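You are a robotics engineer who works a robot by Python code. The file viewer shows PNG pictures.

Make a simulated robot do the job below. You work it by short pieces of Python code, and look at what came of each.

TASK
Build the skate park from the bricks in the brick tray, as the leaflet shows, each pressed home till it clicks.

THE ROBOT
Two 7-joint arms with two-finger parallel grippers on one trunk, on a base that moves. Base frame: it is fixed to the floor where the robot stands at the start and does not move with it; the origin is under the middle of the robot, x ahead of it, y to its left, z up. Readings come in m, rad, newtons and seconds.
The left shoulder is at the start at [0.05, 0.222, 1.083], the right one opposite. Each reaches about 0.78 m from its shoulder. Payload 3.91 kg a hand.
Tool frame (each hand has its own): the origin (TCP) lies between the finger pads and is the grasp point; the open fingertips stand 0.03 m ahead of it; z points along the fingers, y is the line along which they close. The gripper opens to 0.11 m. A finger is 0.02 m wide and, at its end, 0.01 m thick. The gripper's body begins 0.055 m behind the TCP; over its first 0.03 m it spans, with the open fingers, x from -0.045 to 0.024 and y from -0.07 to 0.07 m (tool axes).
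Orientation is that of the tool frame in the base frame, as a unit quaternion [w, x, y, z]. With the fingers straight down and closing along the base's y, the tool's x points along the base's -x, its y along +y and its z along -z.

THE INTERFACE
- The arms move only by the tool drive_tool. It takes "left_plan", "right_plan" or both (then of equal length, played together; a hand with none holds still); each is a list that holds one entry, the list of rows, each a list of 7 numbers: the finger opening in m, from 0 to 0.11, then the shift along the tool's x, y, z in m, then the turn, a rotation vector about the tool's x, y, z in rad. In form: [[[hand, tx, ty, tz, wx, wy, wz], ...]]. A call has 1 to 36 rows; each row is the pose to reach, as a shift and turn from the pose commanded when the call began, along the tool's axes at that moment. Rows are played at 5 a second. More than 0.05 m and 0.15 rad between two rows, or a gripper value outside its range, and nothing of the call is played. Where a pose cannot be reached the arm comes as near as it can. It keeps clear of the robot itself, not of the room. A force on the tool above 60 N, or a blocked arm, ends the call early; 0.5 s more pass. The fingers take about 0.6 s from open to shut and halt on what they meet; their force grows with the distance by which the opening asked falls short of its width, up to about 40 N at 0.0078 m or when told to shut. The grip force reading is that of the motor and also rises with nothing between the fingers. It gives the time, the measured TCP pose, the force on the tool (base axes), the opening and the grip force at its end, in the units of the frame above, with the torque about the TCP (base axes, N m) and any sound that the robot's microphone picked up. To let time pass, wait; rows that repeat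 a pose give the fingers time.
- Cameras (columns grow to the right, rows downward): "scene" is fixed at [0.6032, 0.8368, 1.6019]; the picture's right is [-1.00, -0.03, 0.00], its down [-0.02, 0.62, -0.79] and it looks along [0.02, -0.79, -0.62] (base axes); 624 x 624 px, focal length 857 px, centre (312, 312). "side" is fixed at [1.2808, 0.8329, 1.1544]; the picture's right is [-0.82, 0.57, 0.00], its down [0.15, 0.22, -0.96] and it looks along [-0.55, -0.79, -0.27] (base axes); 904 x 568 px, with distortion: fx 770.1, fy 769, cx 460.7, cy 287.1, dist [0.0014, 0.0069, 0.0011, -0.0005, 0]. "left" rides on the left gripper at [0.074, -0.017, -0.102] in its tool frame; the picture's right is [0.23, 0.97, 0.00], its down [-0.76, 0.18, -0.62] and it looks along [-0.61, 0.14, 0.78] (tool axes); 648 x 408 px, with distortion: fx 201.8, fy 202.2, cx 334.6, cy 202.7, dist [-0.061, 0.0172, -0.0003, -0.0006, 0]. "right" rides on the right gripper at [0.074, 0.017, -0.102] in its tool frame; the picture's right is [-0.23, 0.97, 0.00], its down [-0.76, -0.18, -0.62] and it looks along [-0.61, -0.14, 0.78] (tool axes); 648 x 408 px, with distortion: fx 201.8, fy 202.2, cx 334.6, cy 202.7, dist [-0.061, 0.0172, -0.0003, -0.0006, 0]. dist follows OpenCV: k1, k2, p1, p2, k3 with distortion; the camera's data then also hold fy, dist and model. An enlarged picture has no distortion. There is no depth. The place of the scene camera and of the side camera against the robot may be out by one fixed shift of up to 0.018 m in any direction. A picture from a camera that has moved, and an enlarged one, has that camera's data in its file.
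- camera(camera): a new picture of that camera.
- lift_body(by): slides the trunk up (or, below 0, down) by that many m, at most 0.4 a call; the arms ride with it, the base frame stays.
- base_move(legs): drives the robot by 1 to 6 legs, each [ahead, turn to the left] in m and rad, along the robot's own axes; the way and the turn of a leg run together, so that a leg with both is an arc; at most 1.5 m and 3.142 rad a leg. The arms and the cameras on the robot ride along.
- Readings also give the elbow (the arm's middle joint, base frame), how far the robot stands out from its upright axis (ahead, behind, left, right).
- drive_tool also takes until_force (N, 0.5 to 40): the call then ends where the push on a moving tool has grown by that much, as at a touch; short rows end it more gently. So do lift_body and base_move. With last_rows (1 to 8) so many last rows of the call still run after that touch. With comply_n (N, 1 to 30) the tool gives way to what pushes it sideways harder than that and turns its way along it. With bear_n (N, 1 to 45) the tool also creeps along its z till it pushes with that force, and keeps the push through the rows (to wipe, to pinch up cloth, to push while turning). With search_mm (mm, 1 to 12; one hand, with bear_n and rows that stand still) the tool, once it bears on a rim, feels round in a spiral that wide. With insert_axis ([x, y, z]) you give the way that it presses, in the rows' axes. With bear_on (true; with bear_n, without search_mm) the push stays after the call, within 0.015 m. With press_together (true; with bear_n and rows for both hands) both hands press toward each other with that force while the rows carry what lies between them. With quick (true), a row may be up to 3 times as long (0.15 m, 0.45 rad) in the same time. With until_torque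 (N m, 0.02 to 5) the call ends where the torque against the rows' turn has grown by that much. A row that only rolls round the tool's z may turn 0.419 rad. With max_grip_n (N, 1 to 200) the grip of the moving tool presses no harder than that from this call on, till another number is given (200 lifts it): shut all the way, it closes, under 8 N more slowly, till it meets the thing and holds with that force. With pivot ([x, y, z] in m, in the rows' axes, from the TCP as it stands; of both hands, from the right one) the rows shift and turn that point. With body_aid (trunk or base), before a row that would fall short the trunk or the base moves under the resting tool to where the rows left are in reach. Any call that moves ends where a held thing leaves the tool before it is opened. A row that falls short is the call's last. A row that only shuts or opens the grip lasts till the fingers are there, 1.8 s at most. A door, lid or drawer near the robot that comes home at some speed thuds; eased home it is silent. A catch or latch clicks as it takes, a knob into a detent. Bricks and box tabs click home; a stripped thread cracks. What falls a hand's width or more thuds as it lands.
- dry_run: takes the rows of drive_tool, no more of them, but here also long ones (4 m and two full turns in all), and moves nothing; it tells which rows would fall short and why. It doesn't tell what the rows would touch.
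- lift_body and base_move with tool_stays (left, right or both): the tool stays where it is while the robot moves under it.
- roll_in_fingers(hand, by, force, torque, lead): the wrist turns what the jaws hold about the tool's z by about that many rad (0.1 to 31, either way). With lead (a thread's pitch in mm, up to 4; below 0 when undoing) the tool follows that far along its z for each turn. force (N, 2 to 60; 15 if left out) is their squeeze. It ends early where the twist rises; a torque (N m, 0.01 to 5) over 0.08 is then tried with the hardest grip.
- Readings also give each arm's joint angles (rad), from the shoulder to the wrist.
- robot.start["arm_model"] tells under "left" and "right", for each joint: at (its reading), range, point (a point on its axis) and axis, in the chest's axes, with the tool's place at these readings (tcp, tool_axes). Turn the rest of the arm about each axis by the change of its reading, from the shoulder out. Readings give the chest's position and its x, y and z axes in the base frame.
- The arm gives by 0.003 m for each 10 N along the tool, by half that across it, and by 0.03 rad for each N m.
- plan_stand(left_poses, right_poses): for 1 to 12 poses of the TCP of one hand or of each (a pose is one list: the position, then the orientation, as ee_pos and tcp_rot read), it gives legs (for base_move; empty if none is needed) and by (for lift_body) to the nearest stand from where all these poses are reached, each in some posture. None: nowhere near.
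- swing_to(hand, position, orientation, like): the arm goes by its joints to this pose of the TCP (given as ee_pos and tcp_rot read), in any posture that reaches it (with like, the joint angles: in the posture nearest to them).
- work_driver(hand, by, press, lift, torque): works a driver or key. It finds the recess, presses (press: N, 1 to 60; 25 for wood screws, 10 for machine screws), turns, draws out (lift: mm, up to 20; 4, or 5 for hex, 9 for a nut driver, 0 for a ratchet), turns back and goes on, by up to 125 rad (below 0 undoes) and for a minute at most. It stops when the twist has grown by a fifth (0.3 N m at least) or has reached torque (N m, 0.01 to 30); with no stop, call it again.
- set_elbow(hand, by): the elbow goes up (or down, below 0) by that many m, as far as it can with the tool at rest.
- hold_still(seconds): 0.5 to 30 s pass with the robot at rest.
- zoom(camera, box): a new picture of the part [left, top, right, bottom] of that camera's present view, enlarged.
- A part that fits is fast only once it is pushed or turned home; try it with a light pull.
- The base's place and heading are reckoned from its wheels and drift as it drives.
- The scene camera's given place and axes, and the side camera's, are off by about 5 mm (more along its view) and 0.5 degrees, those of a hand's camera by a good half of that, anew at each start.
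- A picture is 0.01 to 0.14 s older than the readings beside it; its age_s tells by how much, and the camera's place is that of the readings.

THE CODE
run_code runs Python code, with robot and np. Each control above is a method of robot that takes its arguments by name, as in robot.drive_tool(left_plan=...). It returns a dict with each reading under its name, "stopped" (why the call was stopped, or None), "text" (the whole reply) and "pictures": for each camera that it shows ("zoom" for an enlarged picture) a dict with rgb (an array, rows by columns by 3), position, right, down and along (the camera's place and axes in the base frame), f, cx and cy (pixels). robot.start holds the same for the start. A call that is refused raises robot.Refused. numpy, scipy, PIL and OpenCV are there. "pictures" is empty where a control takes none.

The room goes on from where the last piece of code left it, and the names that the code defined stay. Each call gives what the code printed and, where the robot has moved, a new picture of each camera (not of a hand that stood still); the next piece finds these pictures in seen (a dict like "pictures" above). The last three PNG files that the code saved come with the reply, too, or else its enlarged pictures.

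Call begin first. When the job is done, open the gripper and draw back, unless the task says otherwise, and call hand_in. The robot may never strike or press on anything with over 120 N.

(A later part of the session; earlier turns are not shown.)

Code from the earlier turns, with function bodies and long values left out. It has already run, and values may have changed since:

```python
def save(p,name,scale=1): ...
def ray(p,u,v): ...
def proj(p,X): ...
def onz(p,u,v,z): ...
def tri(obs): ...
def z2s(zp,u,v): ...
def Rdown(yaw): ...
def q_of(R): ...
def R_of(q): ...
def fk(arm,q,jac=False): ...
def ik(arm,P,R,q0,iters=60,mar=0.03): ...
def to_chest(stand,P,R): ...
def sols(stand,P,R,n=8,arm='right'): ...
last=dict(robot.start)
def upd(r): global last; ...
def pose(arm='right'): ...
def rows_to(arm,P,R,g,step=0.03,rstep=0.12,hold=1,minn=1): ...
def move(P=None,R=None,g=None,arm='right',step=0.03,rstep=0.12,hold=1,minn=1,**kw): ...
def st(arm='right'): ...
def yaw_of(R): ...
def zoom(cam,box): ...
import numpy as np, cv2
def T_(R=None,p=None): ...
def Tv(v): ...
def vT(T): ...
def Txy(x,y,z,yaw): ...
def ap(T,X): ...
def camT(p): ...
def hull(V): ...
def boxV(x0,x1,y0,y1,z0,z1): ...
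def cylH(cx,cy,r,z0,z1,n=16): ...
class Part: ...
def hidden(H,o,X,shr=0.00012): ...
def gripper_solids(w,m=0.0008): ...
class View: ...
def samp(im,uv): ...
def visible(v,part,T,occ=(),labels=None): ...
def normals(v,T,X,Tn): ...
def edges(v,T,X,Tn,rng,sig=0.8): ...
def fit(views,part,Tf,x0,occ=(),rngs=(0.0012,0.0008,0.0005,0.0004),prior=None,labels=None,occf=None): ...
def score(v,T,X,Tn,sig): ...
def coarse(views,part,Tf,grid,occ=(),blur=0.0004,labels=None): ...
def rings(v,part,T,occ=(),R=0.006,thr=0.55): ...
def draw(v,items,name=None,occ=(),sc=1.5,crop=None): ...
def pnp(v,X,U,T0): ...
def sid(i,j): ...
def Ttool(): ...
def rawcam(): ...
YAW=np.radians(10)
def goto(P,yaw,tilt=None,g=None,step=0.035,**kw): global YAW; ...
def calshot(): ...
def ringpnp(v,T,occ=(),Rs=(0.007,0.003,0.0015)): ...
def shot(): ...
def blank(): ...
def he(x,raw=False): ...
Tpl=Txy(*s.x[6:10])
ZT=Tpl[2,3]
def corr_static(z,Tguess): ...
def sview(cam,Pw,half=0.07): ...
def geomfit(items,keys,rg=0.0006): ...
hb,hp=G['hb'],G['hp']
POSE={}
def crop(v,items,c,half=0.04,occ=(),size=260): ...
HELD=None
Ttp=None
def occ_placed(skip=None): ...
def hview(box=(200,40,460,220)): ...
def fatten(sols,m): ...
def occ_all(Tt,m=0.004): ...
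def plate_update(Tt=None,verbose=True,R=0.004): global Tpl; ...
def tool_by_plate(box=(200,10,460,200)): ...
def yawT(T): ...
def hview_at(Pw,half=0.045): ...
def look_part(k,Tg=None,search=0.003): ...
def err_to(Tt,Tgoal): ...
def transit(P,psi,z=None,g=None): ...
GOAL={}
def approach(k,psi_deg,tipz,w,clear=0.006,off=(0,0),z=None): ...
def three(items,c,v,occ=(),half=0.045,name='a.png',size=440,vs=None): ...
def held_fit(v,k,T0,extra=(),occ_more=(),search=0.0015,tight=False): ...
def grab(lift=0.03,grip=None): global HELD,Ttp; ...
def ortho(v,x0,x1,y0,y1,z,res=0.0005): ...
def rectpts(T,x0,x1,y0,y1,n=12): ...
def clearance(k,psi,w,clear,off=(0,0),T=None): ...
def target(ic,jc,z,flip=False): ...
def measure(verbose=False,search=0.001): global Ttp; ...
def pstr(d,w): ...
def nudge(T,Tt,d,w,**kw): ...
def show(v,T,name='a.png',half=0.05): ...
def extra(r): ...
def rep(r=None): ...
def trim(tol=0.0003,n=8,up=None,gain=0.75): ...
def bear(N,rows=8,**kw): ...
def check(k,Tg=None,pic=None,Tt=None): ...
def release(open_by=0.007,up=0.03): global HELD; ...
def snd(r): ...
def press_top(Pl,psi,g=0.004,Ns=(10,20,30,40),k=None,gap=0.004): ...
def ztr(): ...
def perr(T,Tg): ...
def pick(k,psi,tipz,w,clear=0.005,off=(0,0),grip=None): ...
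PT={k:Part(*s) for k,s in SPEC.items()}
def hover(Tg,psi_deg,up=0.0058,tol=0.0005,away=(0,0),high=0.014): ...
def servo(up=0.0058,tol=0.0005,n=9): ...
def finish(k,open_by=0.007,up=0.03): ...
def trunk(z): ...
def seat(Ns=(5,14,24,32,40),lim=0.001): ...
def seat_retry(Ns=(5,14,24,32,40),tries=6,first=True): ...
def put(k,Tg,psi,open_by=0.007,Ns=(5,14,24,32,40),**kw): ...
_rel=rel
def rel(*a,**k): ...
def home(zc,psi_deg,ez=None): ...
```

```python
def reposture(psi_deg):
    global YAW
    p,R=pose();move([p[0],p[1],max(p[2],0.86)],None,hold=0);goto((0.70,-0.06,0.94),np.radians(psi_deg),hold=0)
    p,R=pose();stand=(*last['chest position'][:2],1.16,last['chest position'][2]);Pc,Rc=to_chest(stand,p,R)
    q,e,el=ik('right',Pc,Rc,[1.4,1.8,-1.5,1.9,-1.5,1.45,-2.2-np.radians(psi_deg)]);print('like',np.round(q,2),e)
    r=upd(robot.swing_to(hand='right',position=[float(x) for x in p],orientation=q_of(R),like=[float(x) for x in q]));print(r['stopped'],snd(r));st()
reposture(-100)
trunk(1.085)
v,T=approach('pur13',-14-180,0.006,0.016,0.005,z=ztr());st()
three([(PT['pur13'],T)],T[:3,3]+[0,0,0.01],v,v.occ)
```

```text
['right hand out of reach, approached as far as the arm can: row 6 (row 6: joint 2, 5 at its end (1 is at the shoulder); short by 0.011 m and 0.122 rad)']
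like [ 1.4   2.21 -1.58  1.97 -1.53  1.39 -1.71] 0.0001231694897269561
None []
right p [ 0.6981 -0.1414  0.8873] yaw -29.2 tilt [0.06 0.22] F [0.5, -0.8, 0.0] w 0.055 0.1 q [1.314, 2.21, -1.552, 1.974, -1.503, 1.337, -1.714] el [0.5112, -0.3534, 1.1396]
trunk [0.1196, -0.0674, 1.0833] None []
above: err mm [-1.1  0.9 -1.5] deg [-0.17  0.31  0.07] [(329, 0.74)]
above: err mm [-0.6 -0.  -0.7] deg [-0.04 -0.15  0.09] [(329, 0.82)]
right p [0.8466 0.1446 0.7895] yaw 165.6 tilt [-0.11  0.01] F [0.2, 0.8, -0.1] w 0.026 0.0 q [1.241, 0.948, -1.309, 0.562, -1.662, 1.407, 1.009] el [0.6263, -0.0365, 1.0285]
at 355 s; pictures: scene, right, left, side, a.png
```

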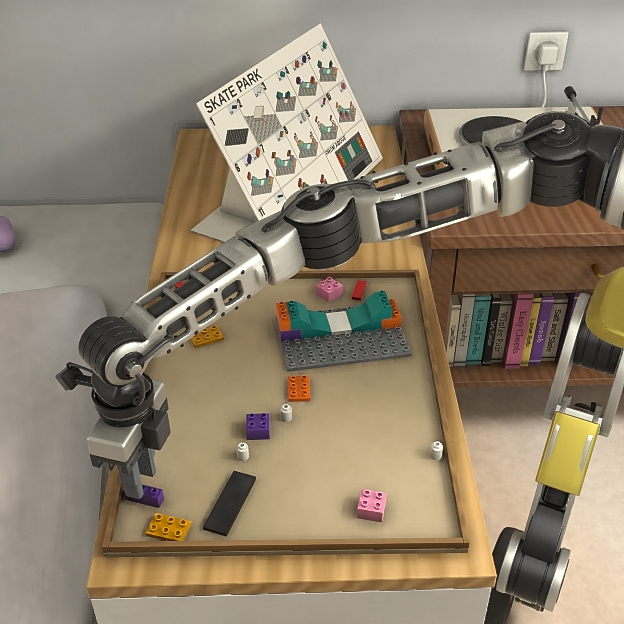

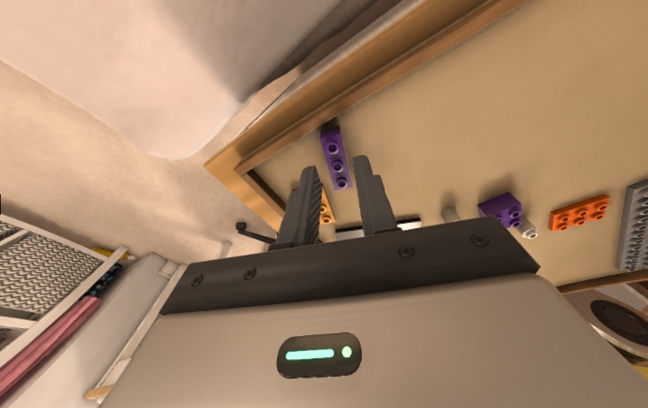

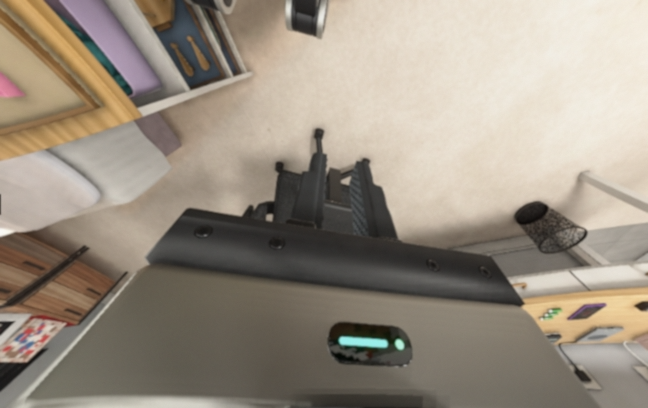

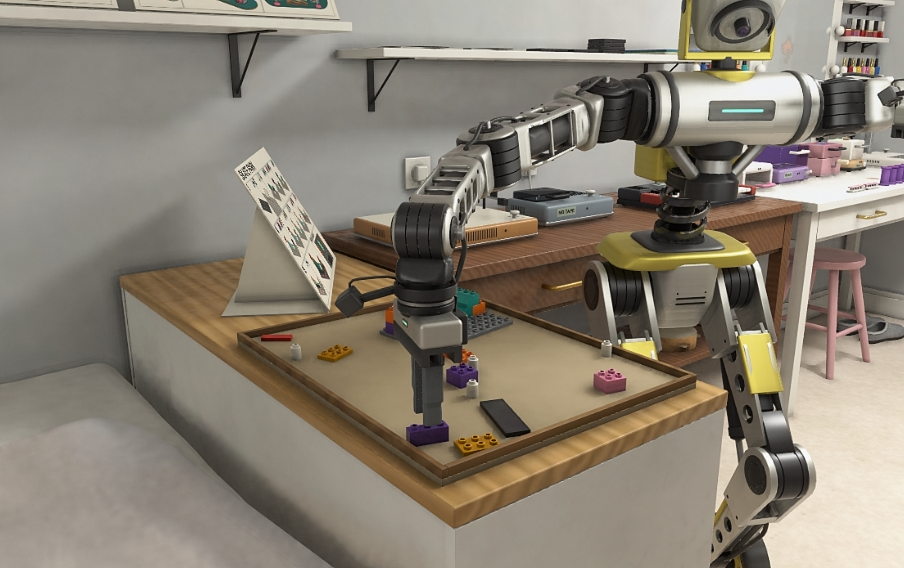

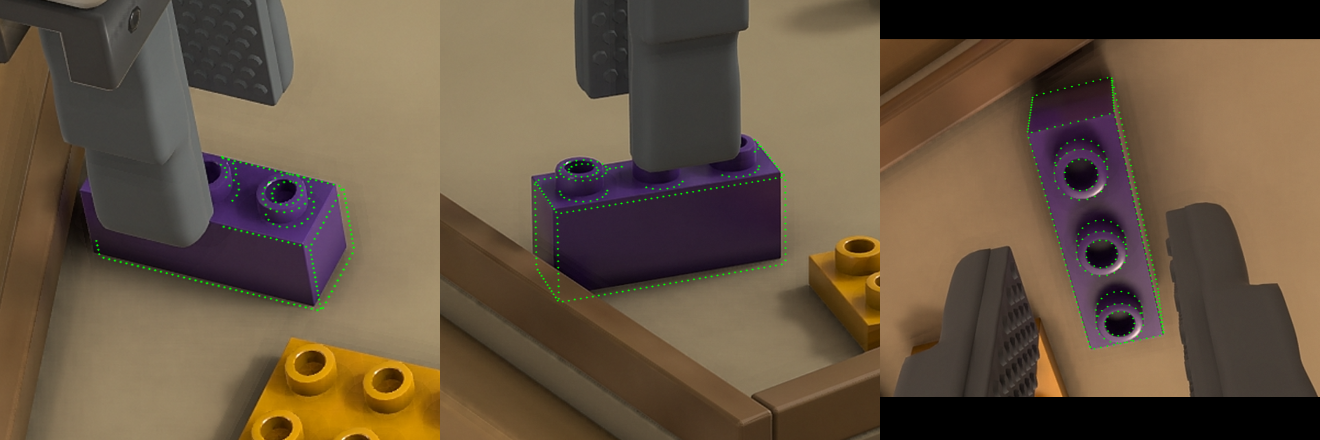

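```python
def setdown(k,xy,psi_deg):
    global HELD
    psi=np.radians(psi_deg);Tt=T_(Rdown(psi),[xy[0],xy[1],0]);dz=(Tt@Ttp)[2,3]
    transit([xy[0],xy[1],ZT-dz+0.005],psi,ztr())
    r=rel((0,0,-0.009),n=8,until_force=3,hold=0);assert r['stopped']
    T=Ttool()@Ttp;POSE[k]=Txy(T[0,3],T[1,3],ZT,yawT(T));release(0.009,0.03)
    v,T=look_part(k);POSE[k]=Txy(T[0,3],T[1,3],ZT,yawT(T));print('set down',np.round(T[:3,3],4),np.degrees(yawT(T)),v.q);return v,T
v,T=grab()
v,T=setdown('pur13',(0.775,-0.03),-77.5);st()
three([(PT['pur13'],T)],T[:3,3]+[0,0,0.01],v,v.occ)
```

```text
down: err mm [ 0.1  1.3 -2.4] deg [-0.1  -0.25 -0.22] [(326, 0.77)]
final: err mm [-0.3  0.  -0.3] deg [ 0.27  0.33 -0.14] [(326, 0.81)]
grip 0.0147 39.6 [-0.2, 0.0, -0.6]
lifted 0.0147 40.1 []
in hand vs plan (mm, mrad) [  0.5   0.3   0.4  19.8  -1.4 -12.9] [(230, 0.75)]
STOP: stopped in row 8 (right hand): the force on the tool changed by as much as was asked; the commanded pose now lies on the row's line, as far along as the tool got
released []
set down [ 0.7741 -0.0311  0.7276] -168.1413495077955 [(329, 0.88)]
right p [ 0.7746 -0.0301  0.7929] yaw -77.7 tilt [0.05 0.25] F [-0.2, 0.2, -0.5] w 0.0249 0.0 q [1.026, 1.698, -1.435, 1.536, -1.482, 1.166, -0.803] el [0.6135, -0.241, 1.0929]
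at 370 s; pictures: scene, right, side, a.png
```

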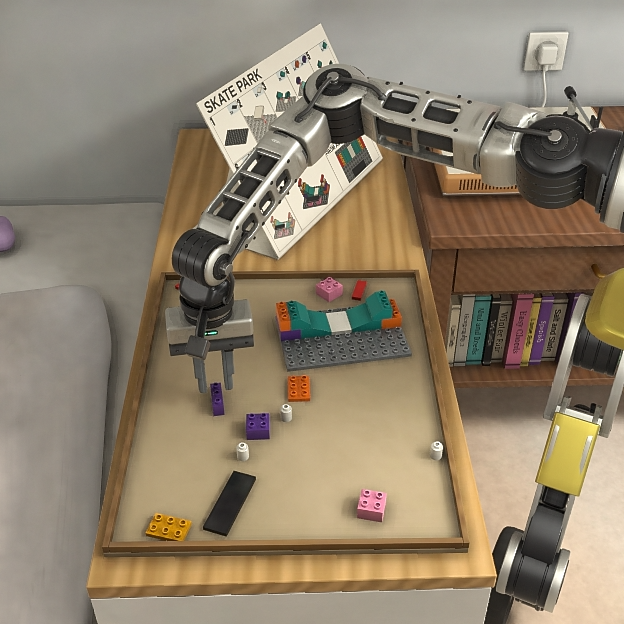

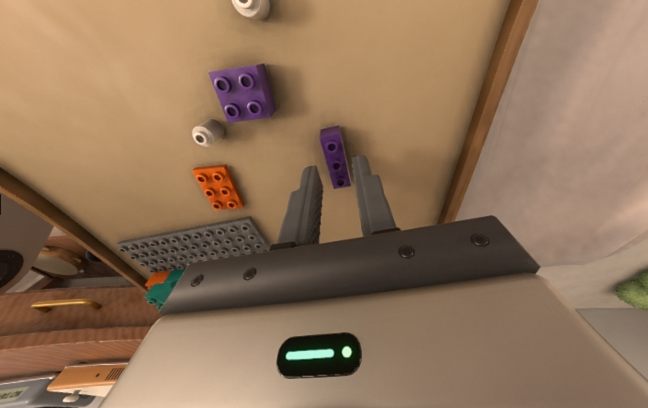

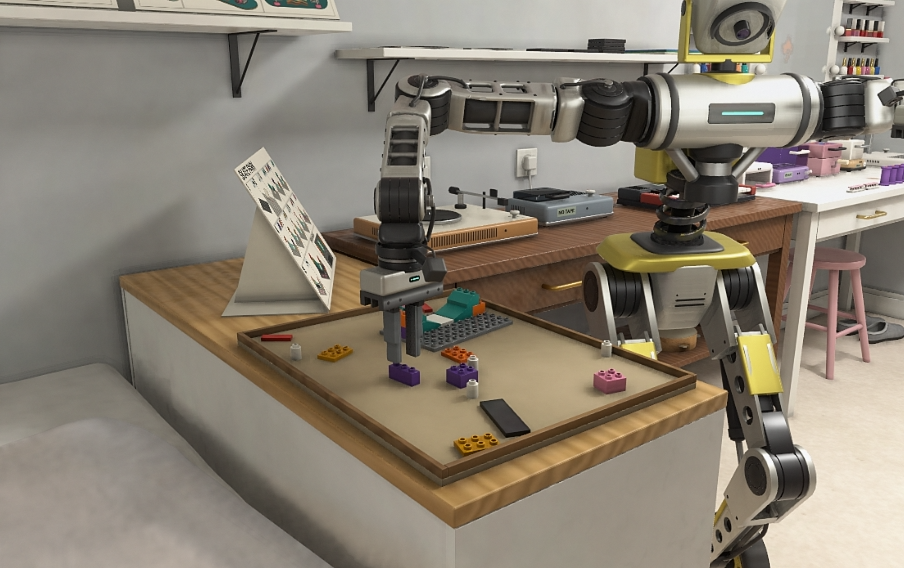

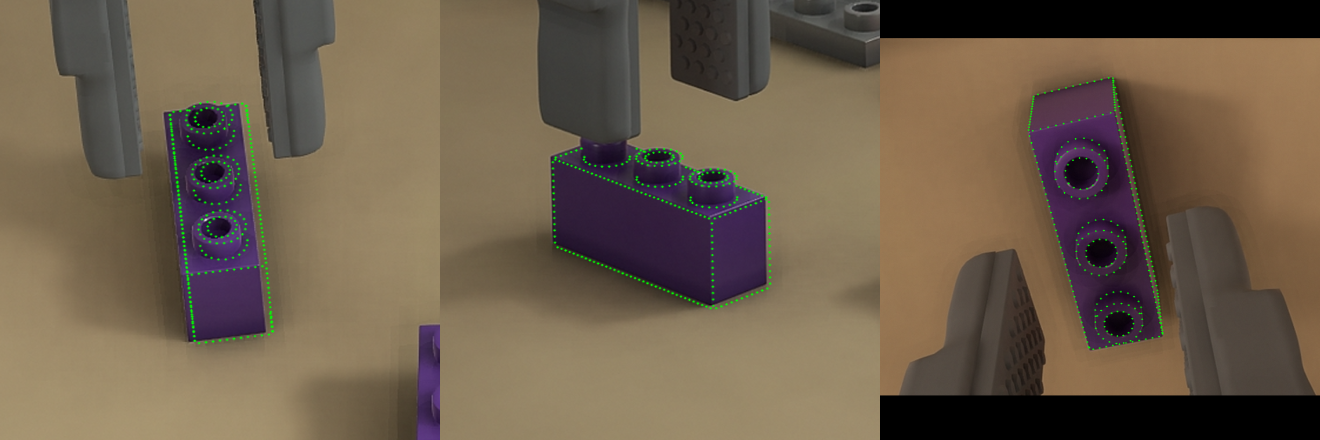

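```python
def seat(Ns=(5,14,24,32,40),lim=0.001):
    clicked=False
    for N in Ns:
        r=bear(N);s=snd(r);v,T=measure(search=0.001);d,w=perr(T,GOAL['Tg']);GOAL['last']=(v,T)
        print(N,'N:',pstr(d,w),'F',r['right_ft_force'],'slip',np.round(v.slip[:3]*1000,1),s)
        clicked|=any('click' in x for x in s)
        if clicked and d[2]>-0.0006:
            if N<20:r=bear(N+6,rows=5);print(snd(r))
            return True
        if d[2]<-0.0038 and (np.linalg.norm(d[:2])>0.0005 or N>=24):print('on the stud tops');return False
        if np.linalg.norm(d[:2])>lim or np.abs(w).max()>0.04:print('off line');return False
    return False
trunk(1.16)
v,T=pick('pur13',-168,0.005,0.048,off=(0.004,0))
print('brick in tool',np.round(Ttp[:3,3]*1000,1));st()
trunk(1.19)
put('pur13',target(11,5,hb),-167.5,away=(0.002,0),high=0.027)
```

```text
trunk [0.1206, -0.0673, 1.1602] None []
above: err mm [ 1.   2.6 -1.1] deg [-0.16  0.04  0.03] [(306, 0.85)]
above: err mm [-1.  -0.2 -0. ] deg [-0.14  0.06  0.1 ] [(306, 0.87)]
above: err mm [ 1.1 -0.4  0. ] deg [ 0.31  0.07 -0.45] [(304, 0.87)]
down: err mm [-0.2  1.4  0.1] deg [-0.07  0.    0.53] [(306, 0.85)]
final: err mm [-0.5  0.3 -0.1] deg [-0.1  -0.46  0.02] [(305, 0.87)]
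grip 0.0463 40.2 [0.6, -0.5, -0.6]
lifted 0.0463 39.5 []
in hand vs plan (mm, mrad) [ 0.6 -0.6 -0.2  5.4 -4.4 -0.5] [(293, 0.8)]
brick in tool [ 3.4 -0.6 35.7]
right p [ 0.7712 -0.0302  0.7929] yaw -168.2 tilt [-0.47  0.07] F [0.1, -0.9, 0.8] w 0.0463 39.5 q [0.862, 1.574, -1.489, 1.421, -1.45, 0.956, 0.759] el [0.6211, -0.2126, 1.1495]
trunk [0.1211, -0.0661, 1.1891] None []
  hand-only diff [ 0.7 -0.  -0.8  4.4 -8.3  1. ]
high err(i,j,z) mm [ -1.1    1.22 -26.55] deg [-0.26 -0.76  0.27] [(294, 0.59), (177, 0.77), (248, 0.82)]
err(i,j,z) mm [-1.64  0.3  -5.27] deg [ 0.02 -0.67 -0.06]
err(i,j,z) mm [-0.99  0.16 -5.12] deg [ 0.02 -0.15 -0.11]
err(i,j,z) mm [ 0.27 -0.09 -6.15] deg [ 0.04 -0.5  -0.02]
5 N: err(i,j,z) mm [ 0.35  0.19 -2.72] deg [ 0.2  -0.71  0.06] F [0.4, 1.0, 6.7] slip [-0. -0. -0.] []
14 N: err(i,j,z) mm [-0.    0.3   0.11] deg [0.55 0.52 0.3 ] F [0.7, -0.5, 13.9] slip [ 0.3 -0.1 -0. ] ['heard: click']
[]
released []
plate moved [-1.13  3.7 ] 0.83 48 0.05
check pur13 err(i,j,z) mm [0.35 0.28 0.03] deg [-0.03 -0.11 -0.17] [(255, 0.8), (215, 0.81)]
PLACED pur13
right p [ 0.5181 -0.228   0.8435] yaw -167.3 tilt [-0.84  0.25] F [0.4, -0.1, 0.4] w 0.0546 0.0 q [0.827, 2.265, -2.208, 2.347, -2.334, 0.415, 1.34] el [0.5069, -0.3313, 1.3015]
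at 402 s; pictures: scene, right, left, side, a.png
```

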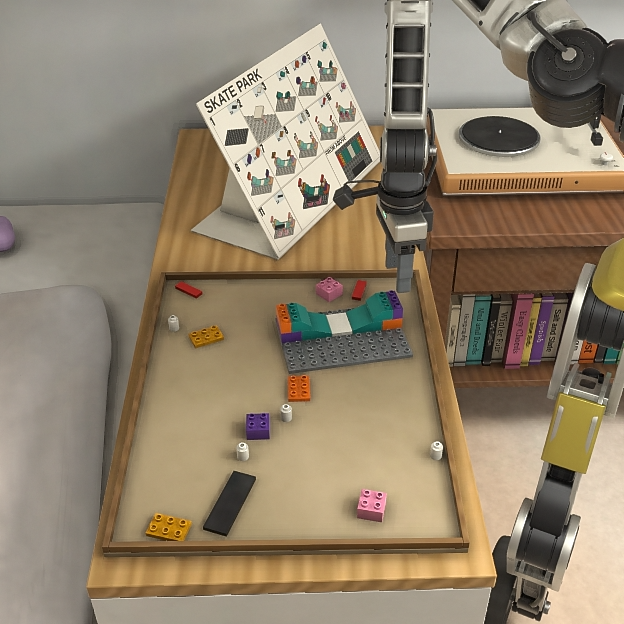

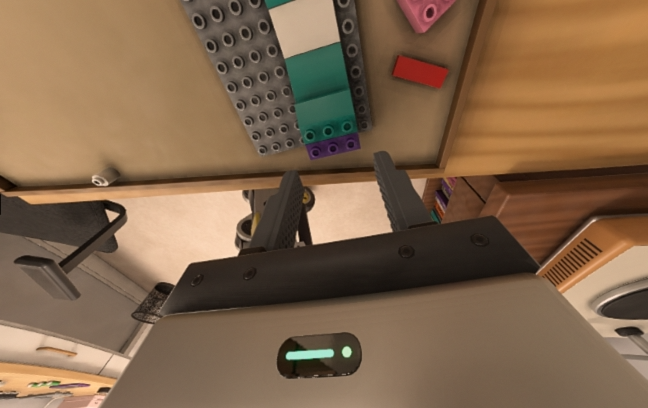

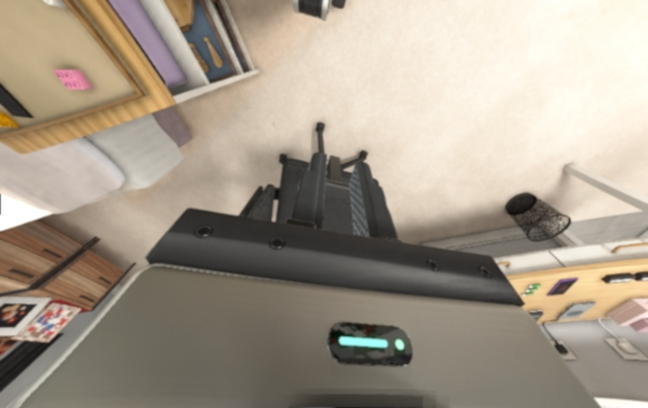

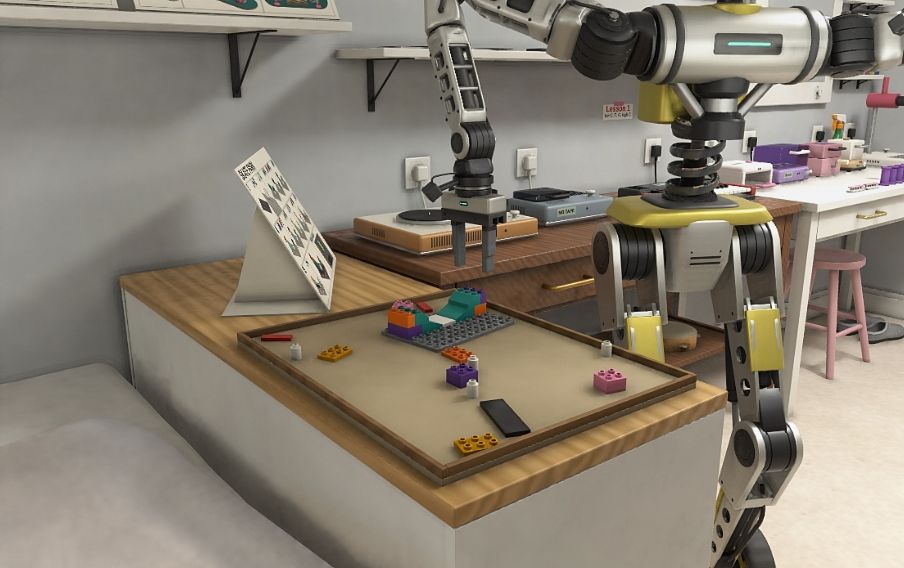

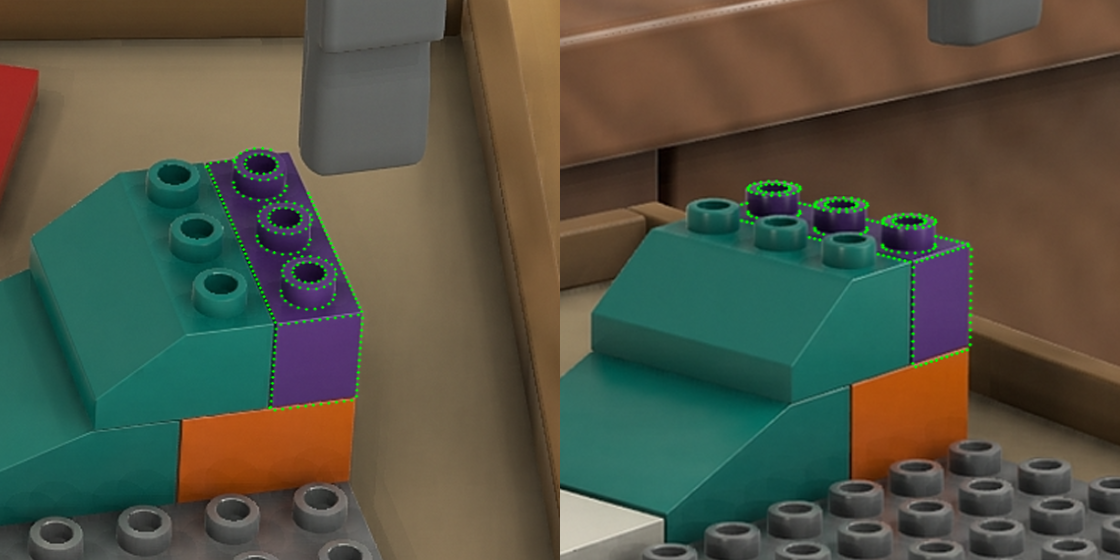

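```python
plate_update.__defaults__=(None,True,0.007)
goto((0.66,-0.15,0.85),np.radians(-120),hold=0);trunk(1.15)
v,T=pick('yel1',-62,0.0012,0.048);st()
move(pose()[0]+[0,0,0.04],None,hold=0);trunk(1.20)
put('yel1',target(10.5,5,2*hb),-167.5)
```

```text
trunk [0.1203, -0.0673, 1.1507] None []
above: err mm [ 0.1  0.3 -0.9] deg [0.03 0.16 0.27] [(451, 0.81)]
down: err mm [-0.9  0.3 -1.4] deg [-0.08  0.21 -0.16] [(451, 0.8)]
final: err mm [-0.1 -1.   0.6] deg [-0.1  -0.34 -0.17] [(451, 0.82)]
grip 0.0466 39.8 [-0.1, -0.2, -0.1]
lifted 0.0466 40.0 []
in hand vs plan (mm, mrad) [-1.3  0.5 -0.3  0.6  9.8 -5.7] [(429, 0.73)]
right p [ 0.8115 -0.175   0.7899] yaw -62.1 tilt [-0.35  0.08] F [-0.1, -0.6, -0.9] w 0.0466 40.0 q [0.646, 1.735, -1.578, 1.225, -0.986, 0.798, -1.653] el [0.6109, -0.2443, 1.1732]
trunk [0.1203, -0.0657, 1.1985] None []
  hand-only diff [-0.7  0.1 -0.9  2.2 14.9 -0.3]
high err(i,j,z) mm [ -0.04   0.07 -16.43] deg [-0.63 -0.12 -0.19] [(414, 0.69), (207, 0.78), (316, 0.77)]
err(i,j,z) mm [ 0.72 -0.13 -5.24] deg [0.25 0.64 0.2 ]
err(i,j,z) mm [ 0.89 -0.03 -5.27] deg [0.22 0.11 0.26]
err(i,j,z) mm [-0.86  0.1  -6.18] deg [0.2  0.06 0.25]
err(i,j,z) mm [-0.88  0.25 -5.11] deg [ 0.29  0.15 -0.23]
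err(i,j,z) mm [ 0.09 -0.03 -6.13] deg [-0.4  -0.29 -0.23]
5 N: err(i,j,z) mm [ 0.01  0.08 -3.21] deg [-0.37 -0.37 -0.21] F [0.0, -1.3, 7.2] slip [0. 0. 0.] []
14 N: err(i,j,z) mm [-0.03  0.09 -2.57] deg [-0.43 -0.5  -0.2 ] F [0.3, -1.1, 12.1] slip [-0. -0. -0.] []
24 N: err(i,j,z) mm [-0.05  0.06 -0.09] deg [-0.32 -0.45 -0.27] F [3.0, -1.4, 23.3] slip [-0.  -0.  -0.1] []
plate moved [-0.15  0.07] -0.01 48 0.05
32 N: err(i,j,z) mm [-0.05  0.09  0.09] deg [-0.05 -0.28 -0.25] F [4.3, -2.9, 33.7] slip [0.  0.  0.1] ['heard: click']
released []
plate moved [-0.19  0.14] -0.08 48 0.06
check yel1 err(i,j,z) mm [0.18 0.16 0.03] deg [ 0.08 -1.04 -0.22] [(440, 0.79), (434, 0.79)]
PLACED yel1
right p [ 0.5283 -0.223   0.8582] yaw -166.2 tilt [ 0.7  -0.03] F [0.3, -0.3, -0.4] w 0.0547 0.2 q [0.792, 2.267, -2.147, 2.353, -2.328, 0.421, 1.346] el [0.5065, -0.3296, 1.3173]
at 435 s; pictures: scene, right, left, side, a.png
```

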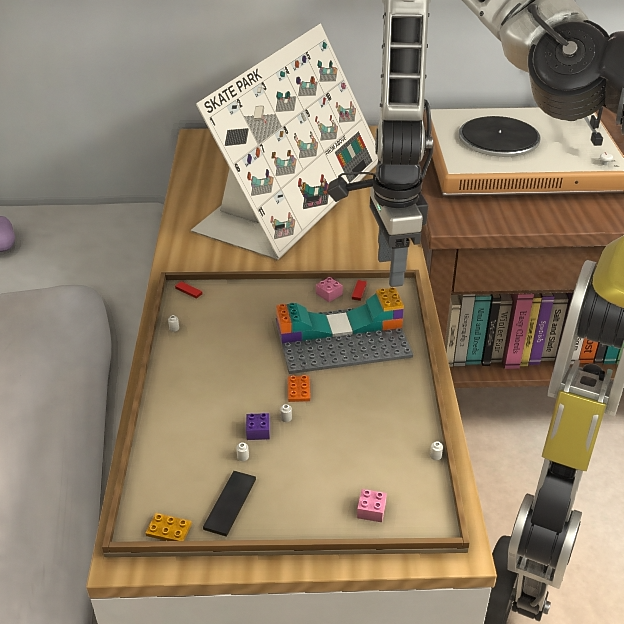

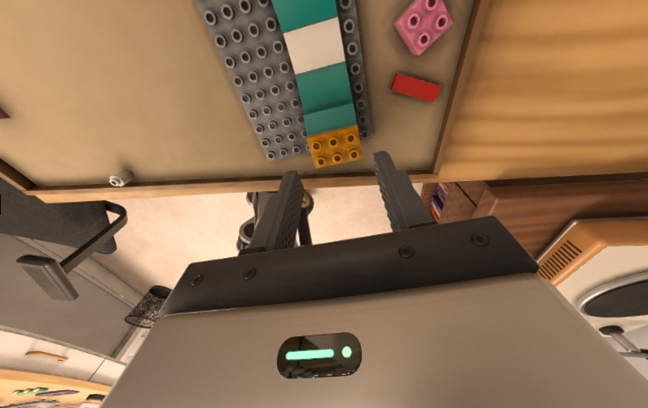

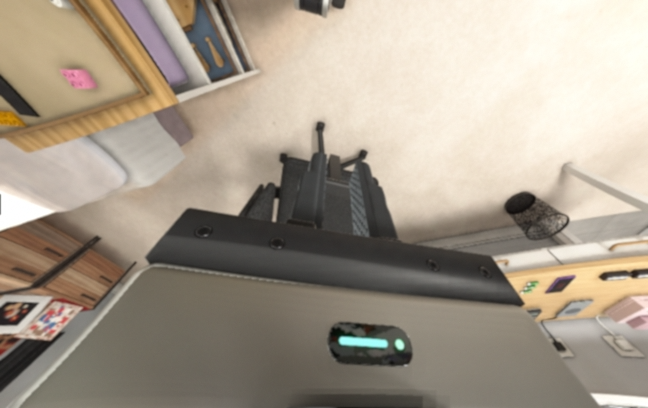

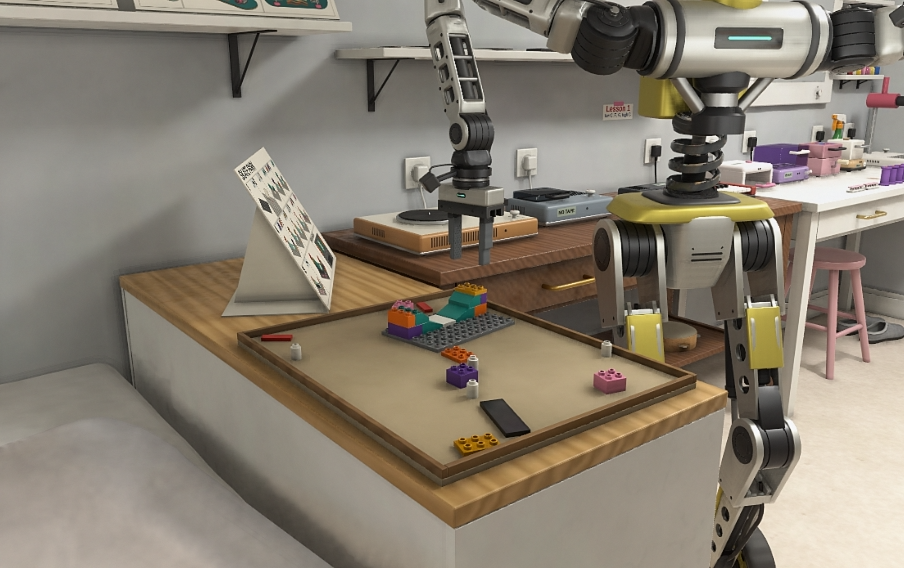

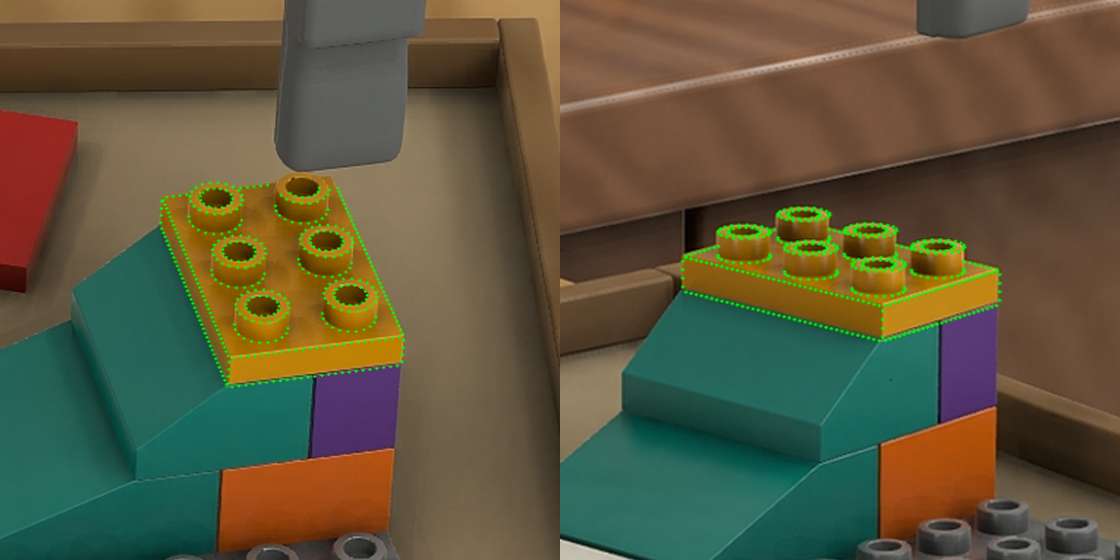

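```python
PSI=lambda:(yawT(Tpl)%(2*np.pi))-np.pi
press_top(GOAL['Tg'][:3,3]+[-0.002,0,hp+0.0045],PSI()-np.pi,g=0.018,Ns=(20,40))
rel((0,0,0.02),hold=0);check('yel1',pic='a.png');
```

```text
STOP: stopped in row 5 (right hand): the force on the tool changed by as much as was asked; the commanded pose now lies on the row's line, as far along as the tool got
20 tip z in plate [-0.1   0.29 -0.17] [3.5, -0.5, 20.1] []
40 tip z in plate [-0.09  0.22 -0.23] [4.4, -1.0, 39.2] []
[]
plate moved [-0.36 -0.26] 0.1 48 0.06
check yel1 err(i,j,z) mm [0.19 0.09 0.09] deg [ 0.16 -1.04 -0.17] [(463, 0.8), (434, 0.79)]
at 446 s; pictures: scene, right, side, a.png
```

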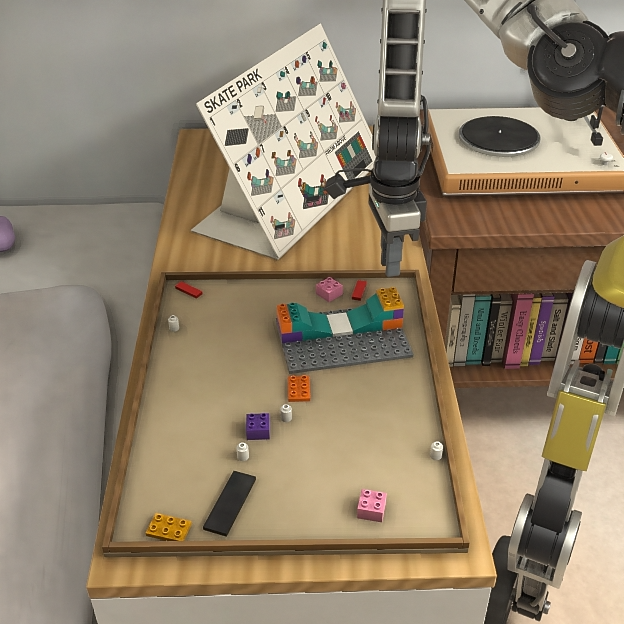

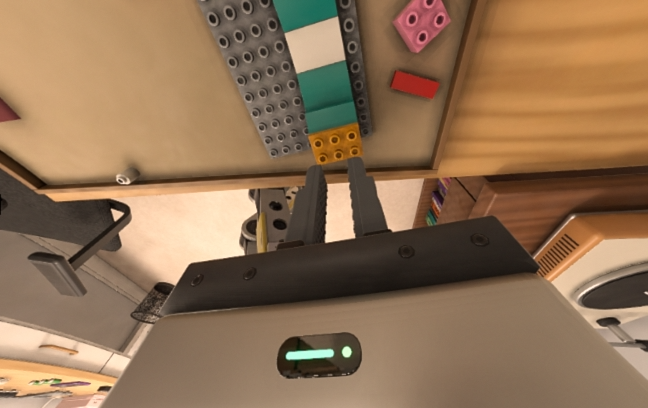

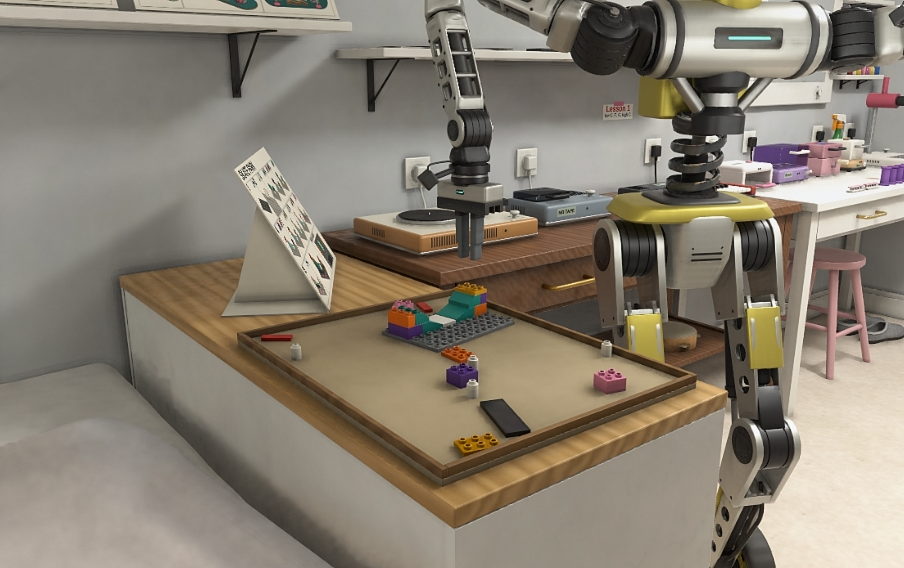

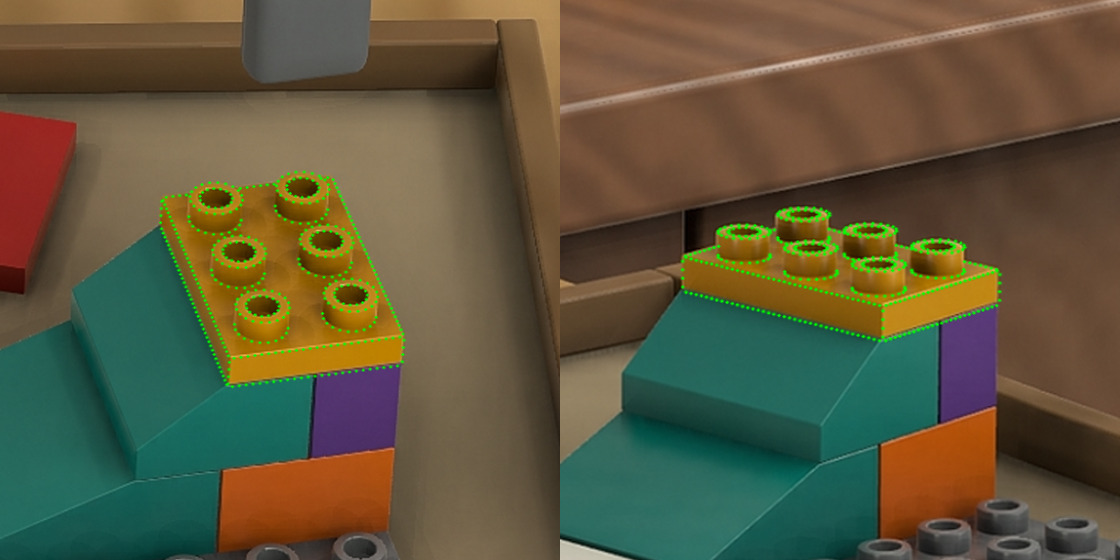

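```python
th=yawT(POSE['yel2'])
for o in (-0.002,0,0.002):print(o,clearance('yel2',th,0.0476,0.0033,(o,0)))
goto((0.70,0.0,0.85),np.radians(-120),hold=0);trunk(1.10)
v,T=pick('yel2',-103,0.0012,0.048,clear=0.003);st()
put('yel2',target(0.5,5,2*hb),12.5)
```

```text
-0.002 [('black', np.float64(3.4)), ('wall', np.float64(6.1))]
0 [('black', np.float64(3.4)), ('wall', np.float64(4.2))]
0.002 [('wall', np.float64(2.3)), ('black', np.float64(4.3))]
trunk [0.1198, -0.0669, 1.0996] None []
above: err mm [-1.1 -1.7  0.3] deg [-0.03  0.17 -0.04] [(451, 0.84)]
above: err mm [-0.2  0.5  0.3] deg [-0.01  0.17 -0.01] [(451, 0.86)]
down: err mm [-0.  -0.3 -0.7] deg [-0.07 -0.22 -0.05] [(451, 0.82)]
final: err mm [-0.2 -0.3  0.2] deg [-0.06 -0.23 -0.05] [(451, 0.83)]
grip 0.0465 39.5 [-1.1, -0.4, 0.6]
lifted 0.0465 39.8 []
in hand vs plan (mm, mrad) [-0.7  0.5 -0.1 -1.4  9.6  1.2] [(432, 0.75)]
right p [0.8067 0.1886 0.7897] yaw -103.3 tilt [-0.25 -0.05] F [0.1, -0.2, -0.1] w 0.0465 39.8 q [1.115, 0.883, -1.063, 0.7, -1.861, 1.449, -0.419] el [0.6191, -0.0258, 1.0182]
  hand-only diff [-0.6  0.2 -0.9  7.2  2.3 -2.4]
high err(i,j,z) mm [ -0.54   1.08 -14.18] deg [ 0.13 -0.56 -0.14] [(413, 0.71), (177, 0.85), (304, 0.72)]
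err(i,j,z) mm [ 0.67 -0.15 -5.81] deg [ 0.21 -0.08 -0.14]
err(i,j,z) mm [ 0.65 -0.19 -5.94] deg [ 0.17 -0.14 -0.12]
err(i,j,z) mm [-0.27  0.07 -6.  ] deg [0.28 0.36 0.39]
plate moved [-0.37  0.03] -0.02 48 0.06
5 N: err(i,j,z) mm [ 0.12  0.15 -3.34] deg [0.27 0.28 0.24] F [-0.1, 1.4, 4.6] slip [-0. -0. -0.] []
14 N: err(i,j,z) mm [ 0.12  0.12 -2.43] deg [0.21 0.23 0.23] F [-0.7, -0.2, 15.2] slip [0. 0. 0.] []
24 N: err(i,j,z) mm [0.12 0.13 0.12] deg [0.12 0.12 0.19] F [-1.9, -1.4, 21.4] slip [-0.  0. -0.] ['heard: click']
released []
plate moved [0.08 0.96] 0.36 48 0.06
check yel2 err(i,j,z) mm [0.06 0.22 0.05] deg [-0.04  0.4   0.2 ] [(432, 0.87), (438, 0.74)]
PLACED yel2
right p [ 0.6829 -0.186   0.857 ] yaw 12.9 tilt [-0.43 -0.28] F [-0.5, 0.4, -0.2] w 0.0545 0.0 q [0.826, 2.299, -1.55, 1.991, -1.295, 0.894, -2.606] el [0.5073, -0.329, 1.2281]
at 477 s; pictures: scene, right, left, side, a.png
```

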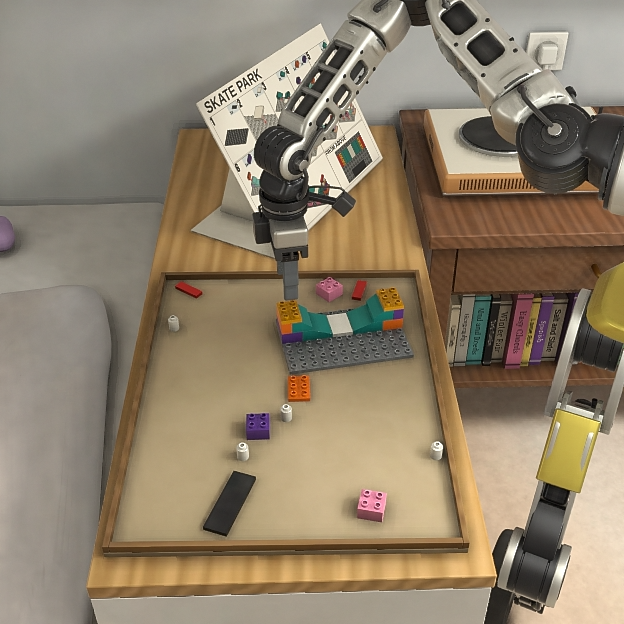

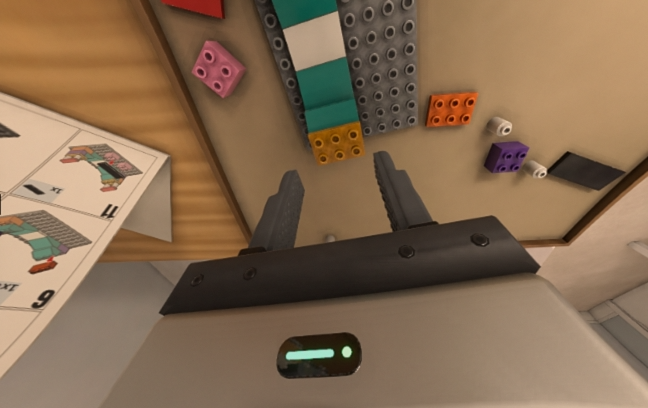

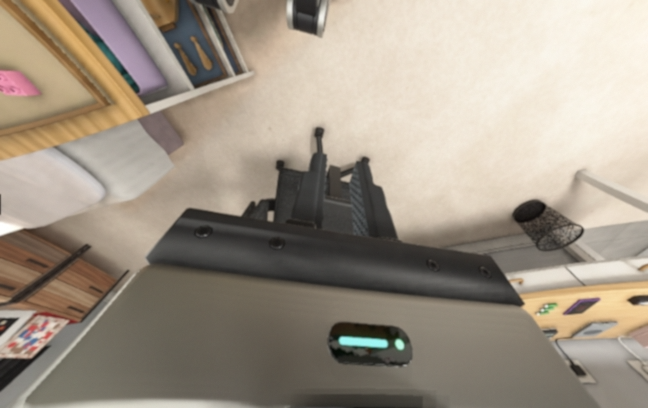

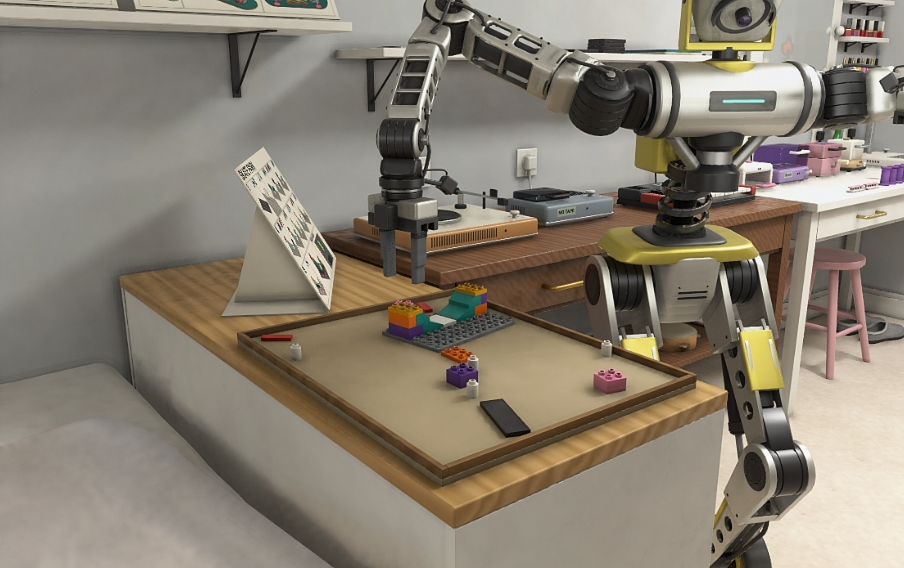

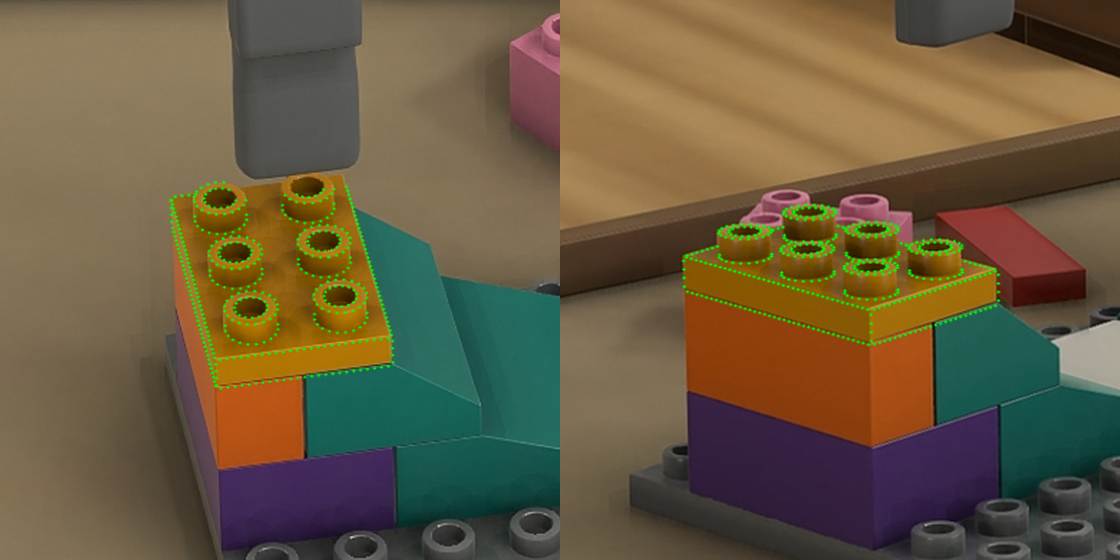

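```python
trunk(1.13)
v,T=pick('r1',-170,0.007,0.016,clear=0.006);st()
v,T=hover(target(0,6,2*hb+hp),-77.5);show(v,T,half=0.035)
```

```text
trunk [0.121, -0.0665, 1.131] None []
above: err mm [-1.2  3.6 -1.2] deg [-0.14  0.12 -0.11] [(133, 0.74)]
above: err mm [-0.4 -0.7  0.1] deg [0.31 0.09 0.3 ] [(133, 0.77)]
down: err mm [ 0.7 -0.5 -1.8] deg [-0.05  0.05 -0.09] [(133, 0.72)]
final: err mm [-0.  -0.4  0.9] deg [-0.09 -0.02 -0.15] [(133, 0.69)]
grip 0.0144 40.3 [-0.2, 0.3, 0.6]
lifted 0.0144 39.6 []
in hand vs plan (mm, mrad) [-1.8  0.4 -1.2  1.5 -3.6 -2.6] [(85, 0.65)]
right p [ 0.8662 -0.196   0.7966] yaw -169.9 tilt [0. 0.] F [0.4, 0.0, 0.3] w 0.0144 39.6 q [0.478, 1.635, -1.358, 0.86, -0.86, 0.993, -0.003] el [0.6198, -0.2272, 1.1304]
  hand-only diff [ -0.8   0.1  -1.7   1.2 -12.5  -0. ]
high err(i,j,z) mm [ -0.19   1.44 -14.63] deg [-0.8   0.29 -0.29] [(87, 0.62), (80, 0.68), (58, 0.6)]
err(i,j,z) mm [ 0.01  0.28 -6.43] deg [-0.27 -0.19  0.25]
at 496 s; pictures: scene, right, left, side, a.png
```

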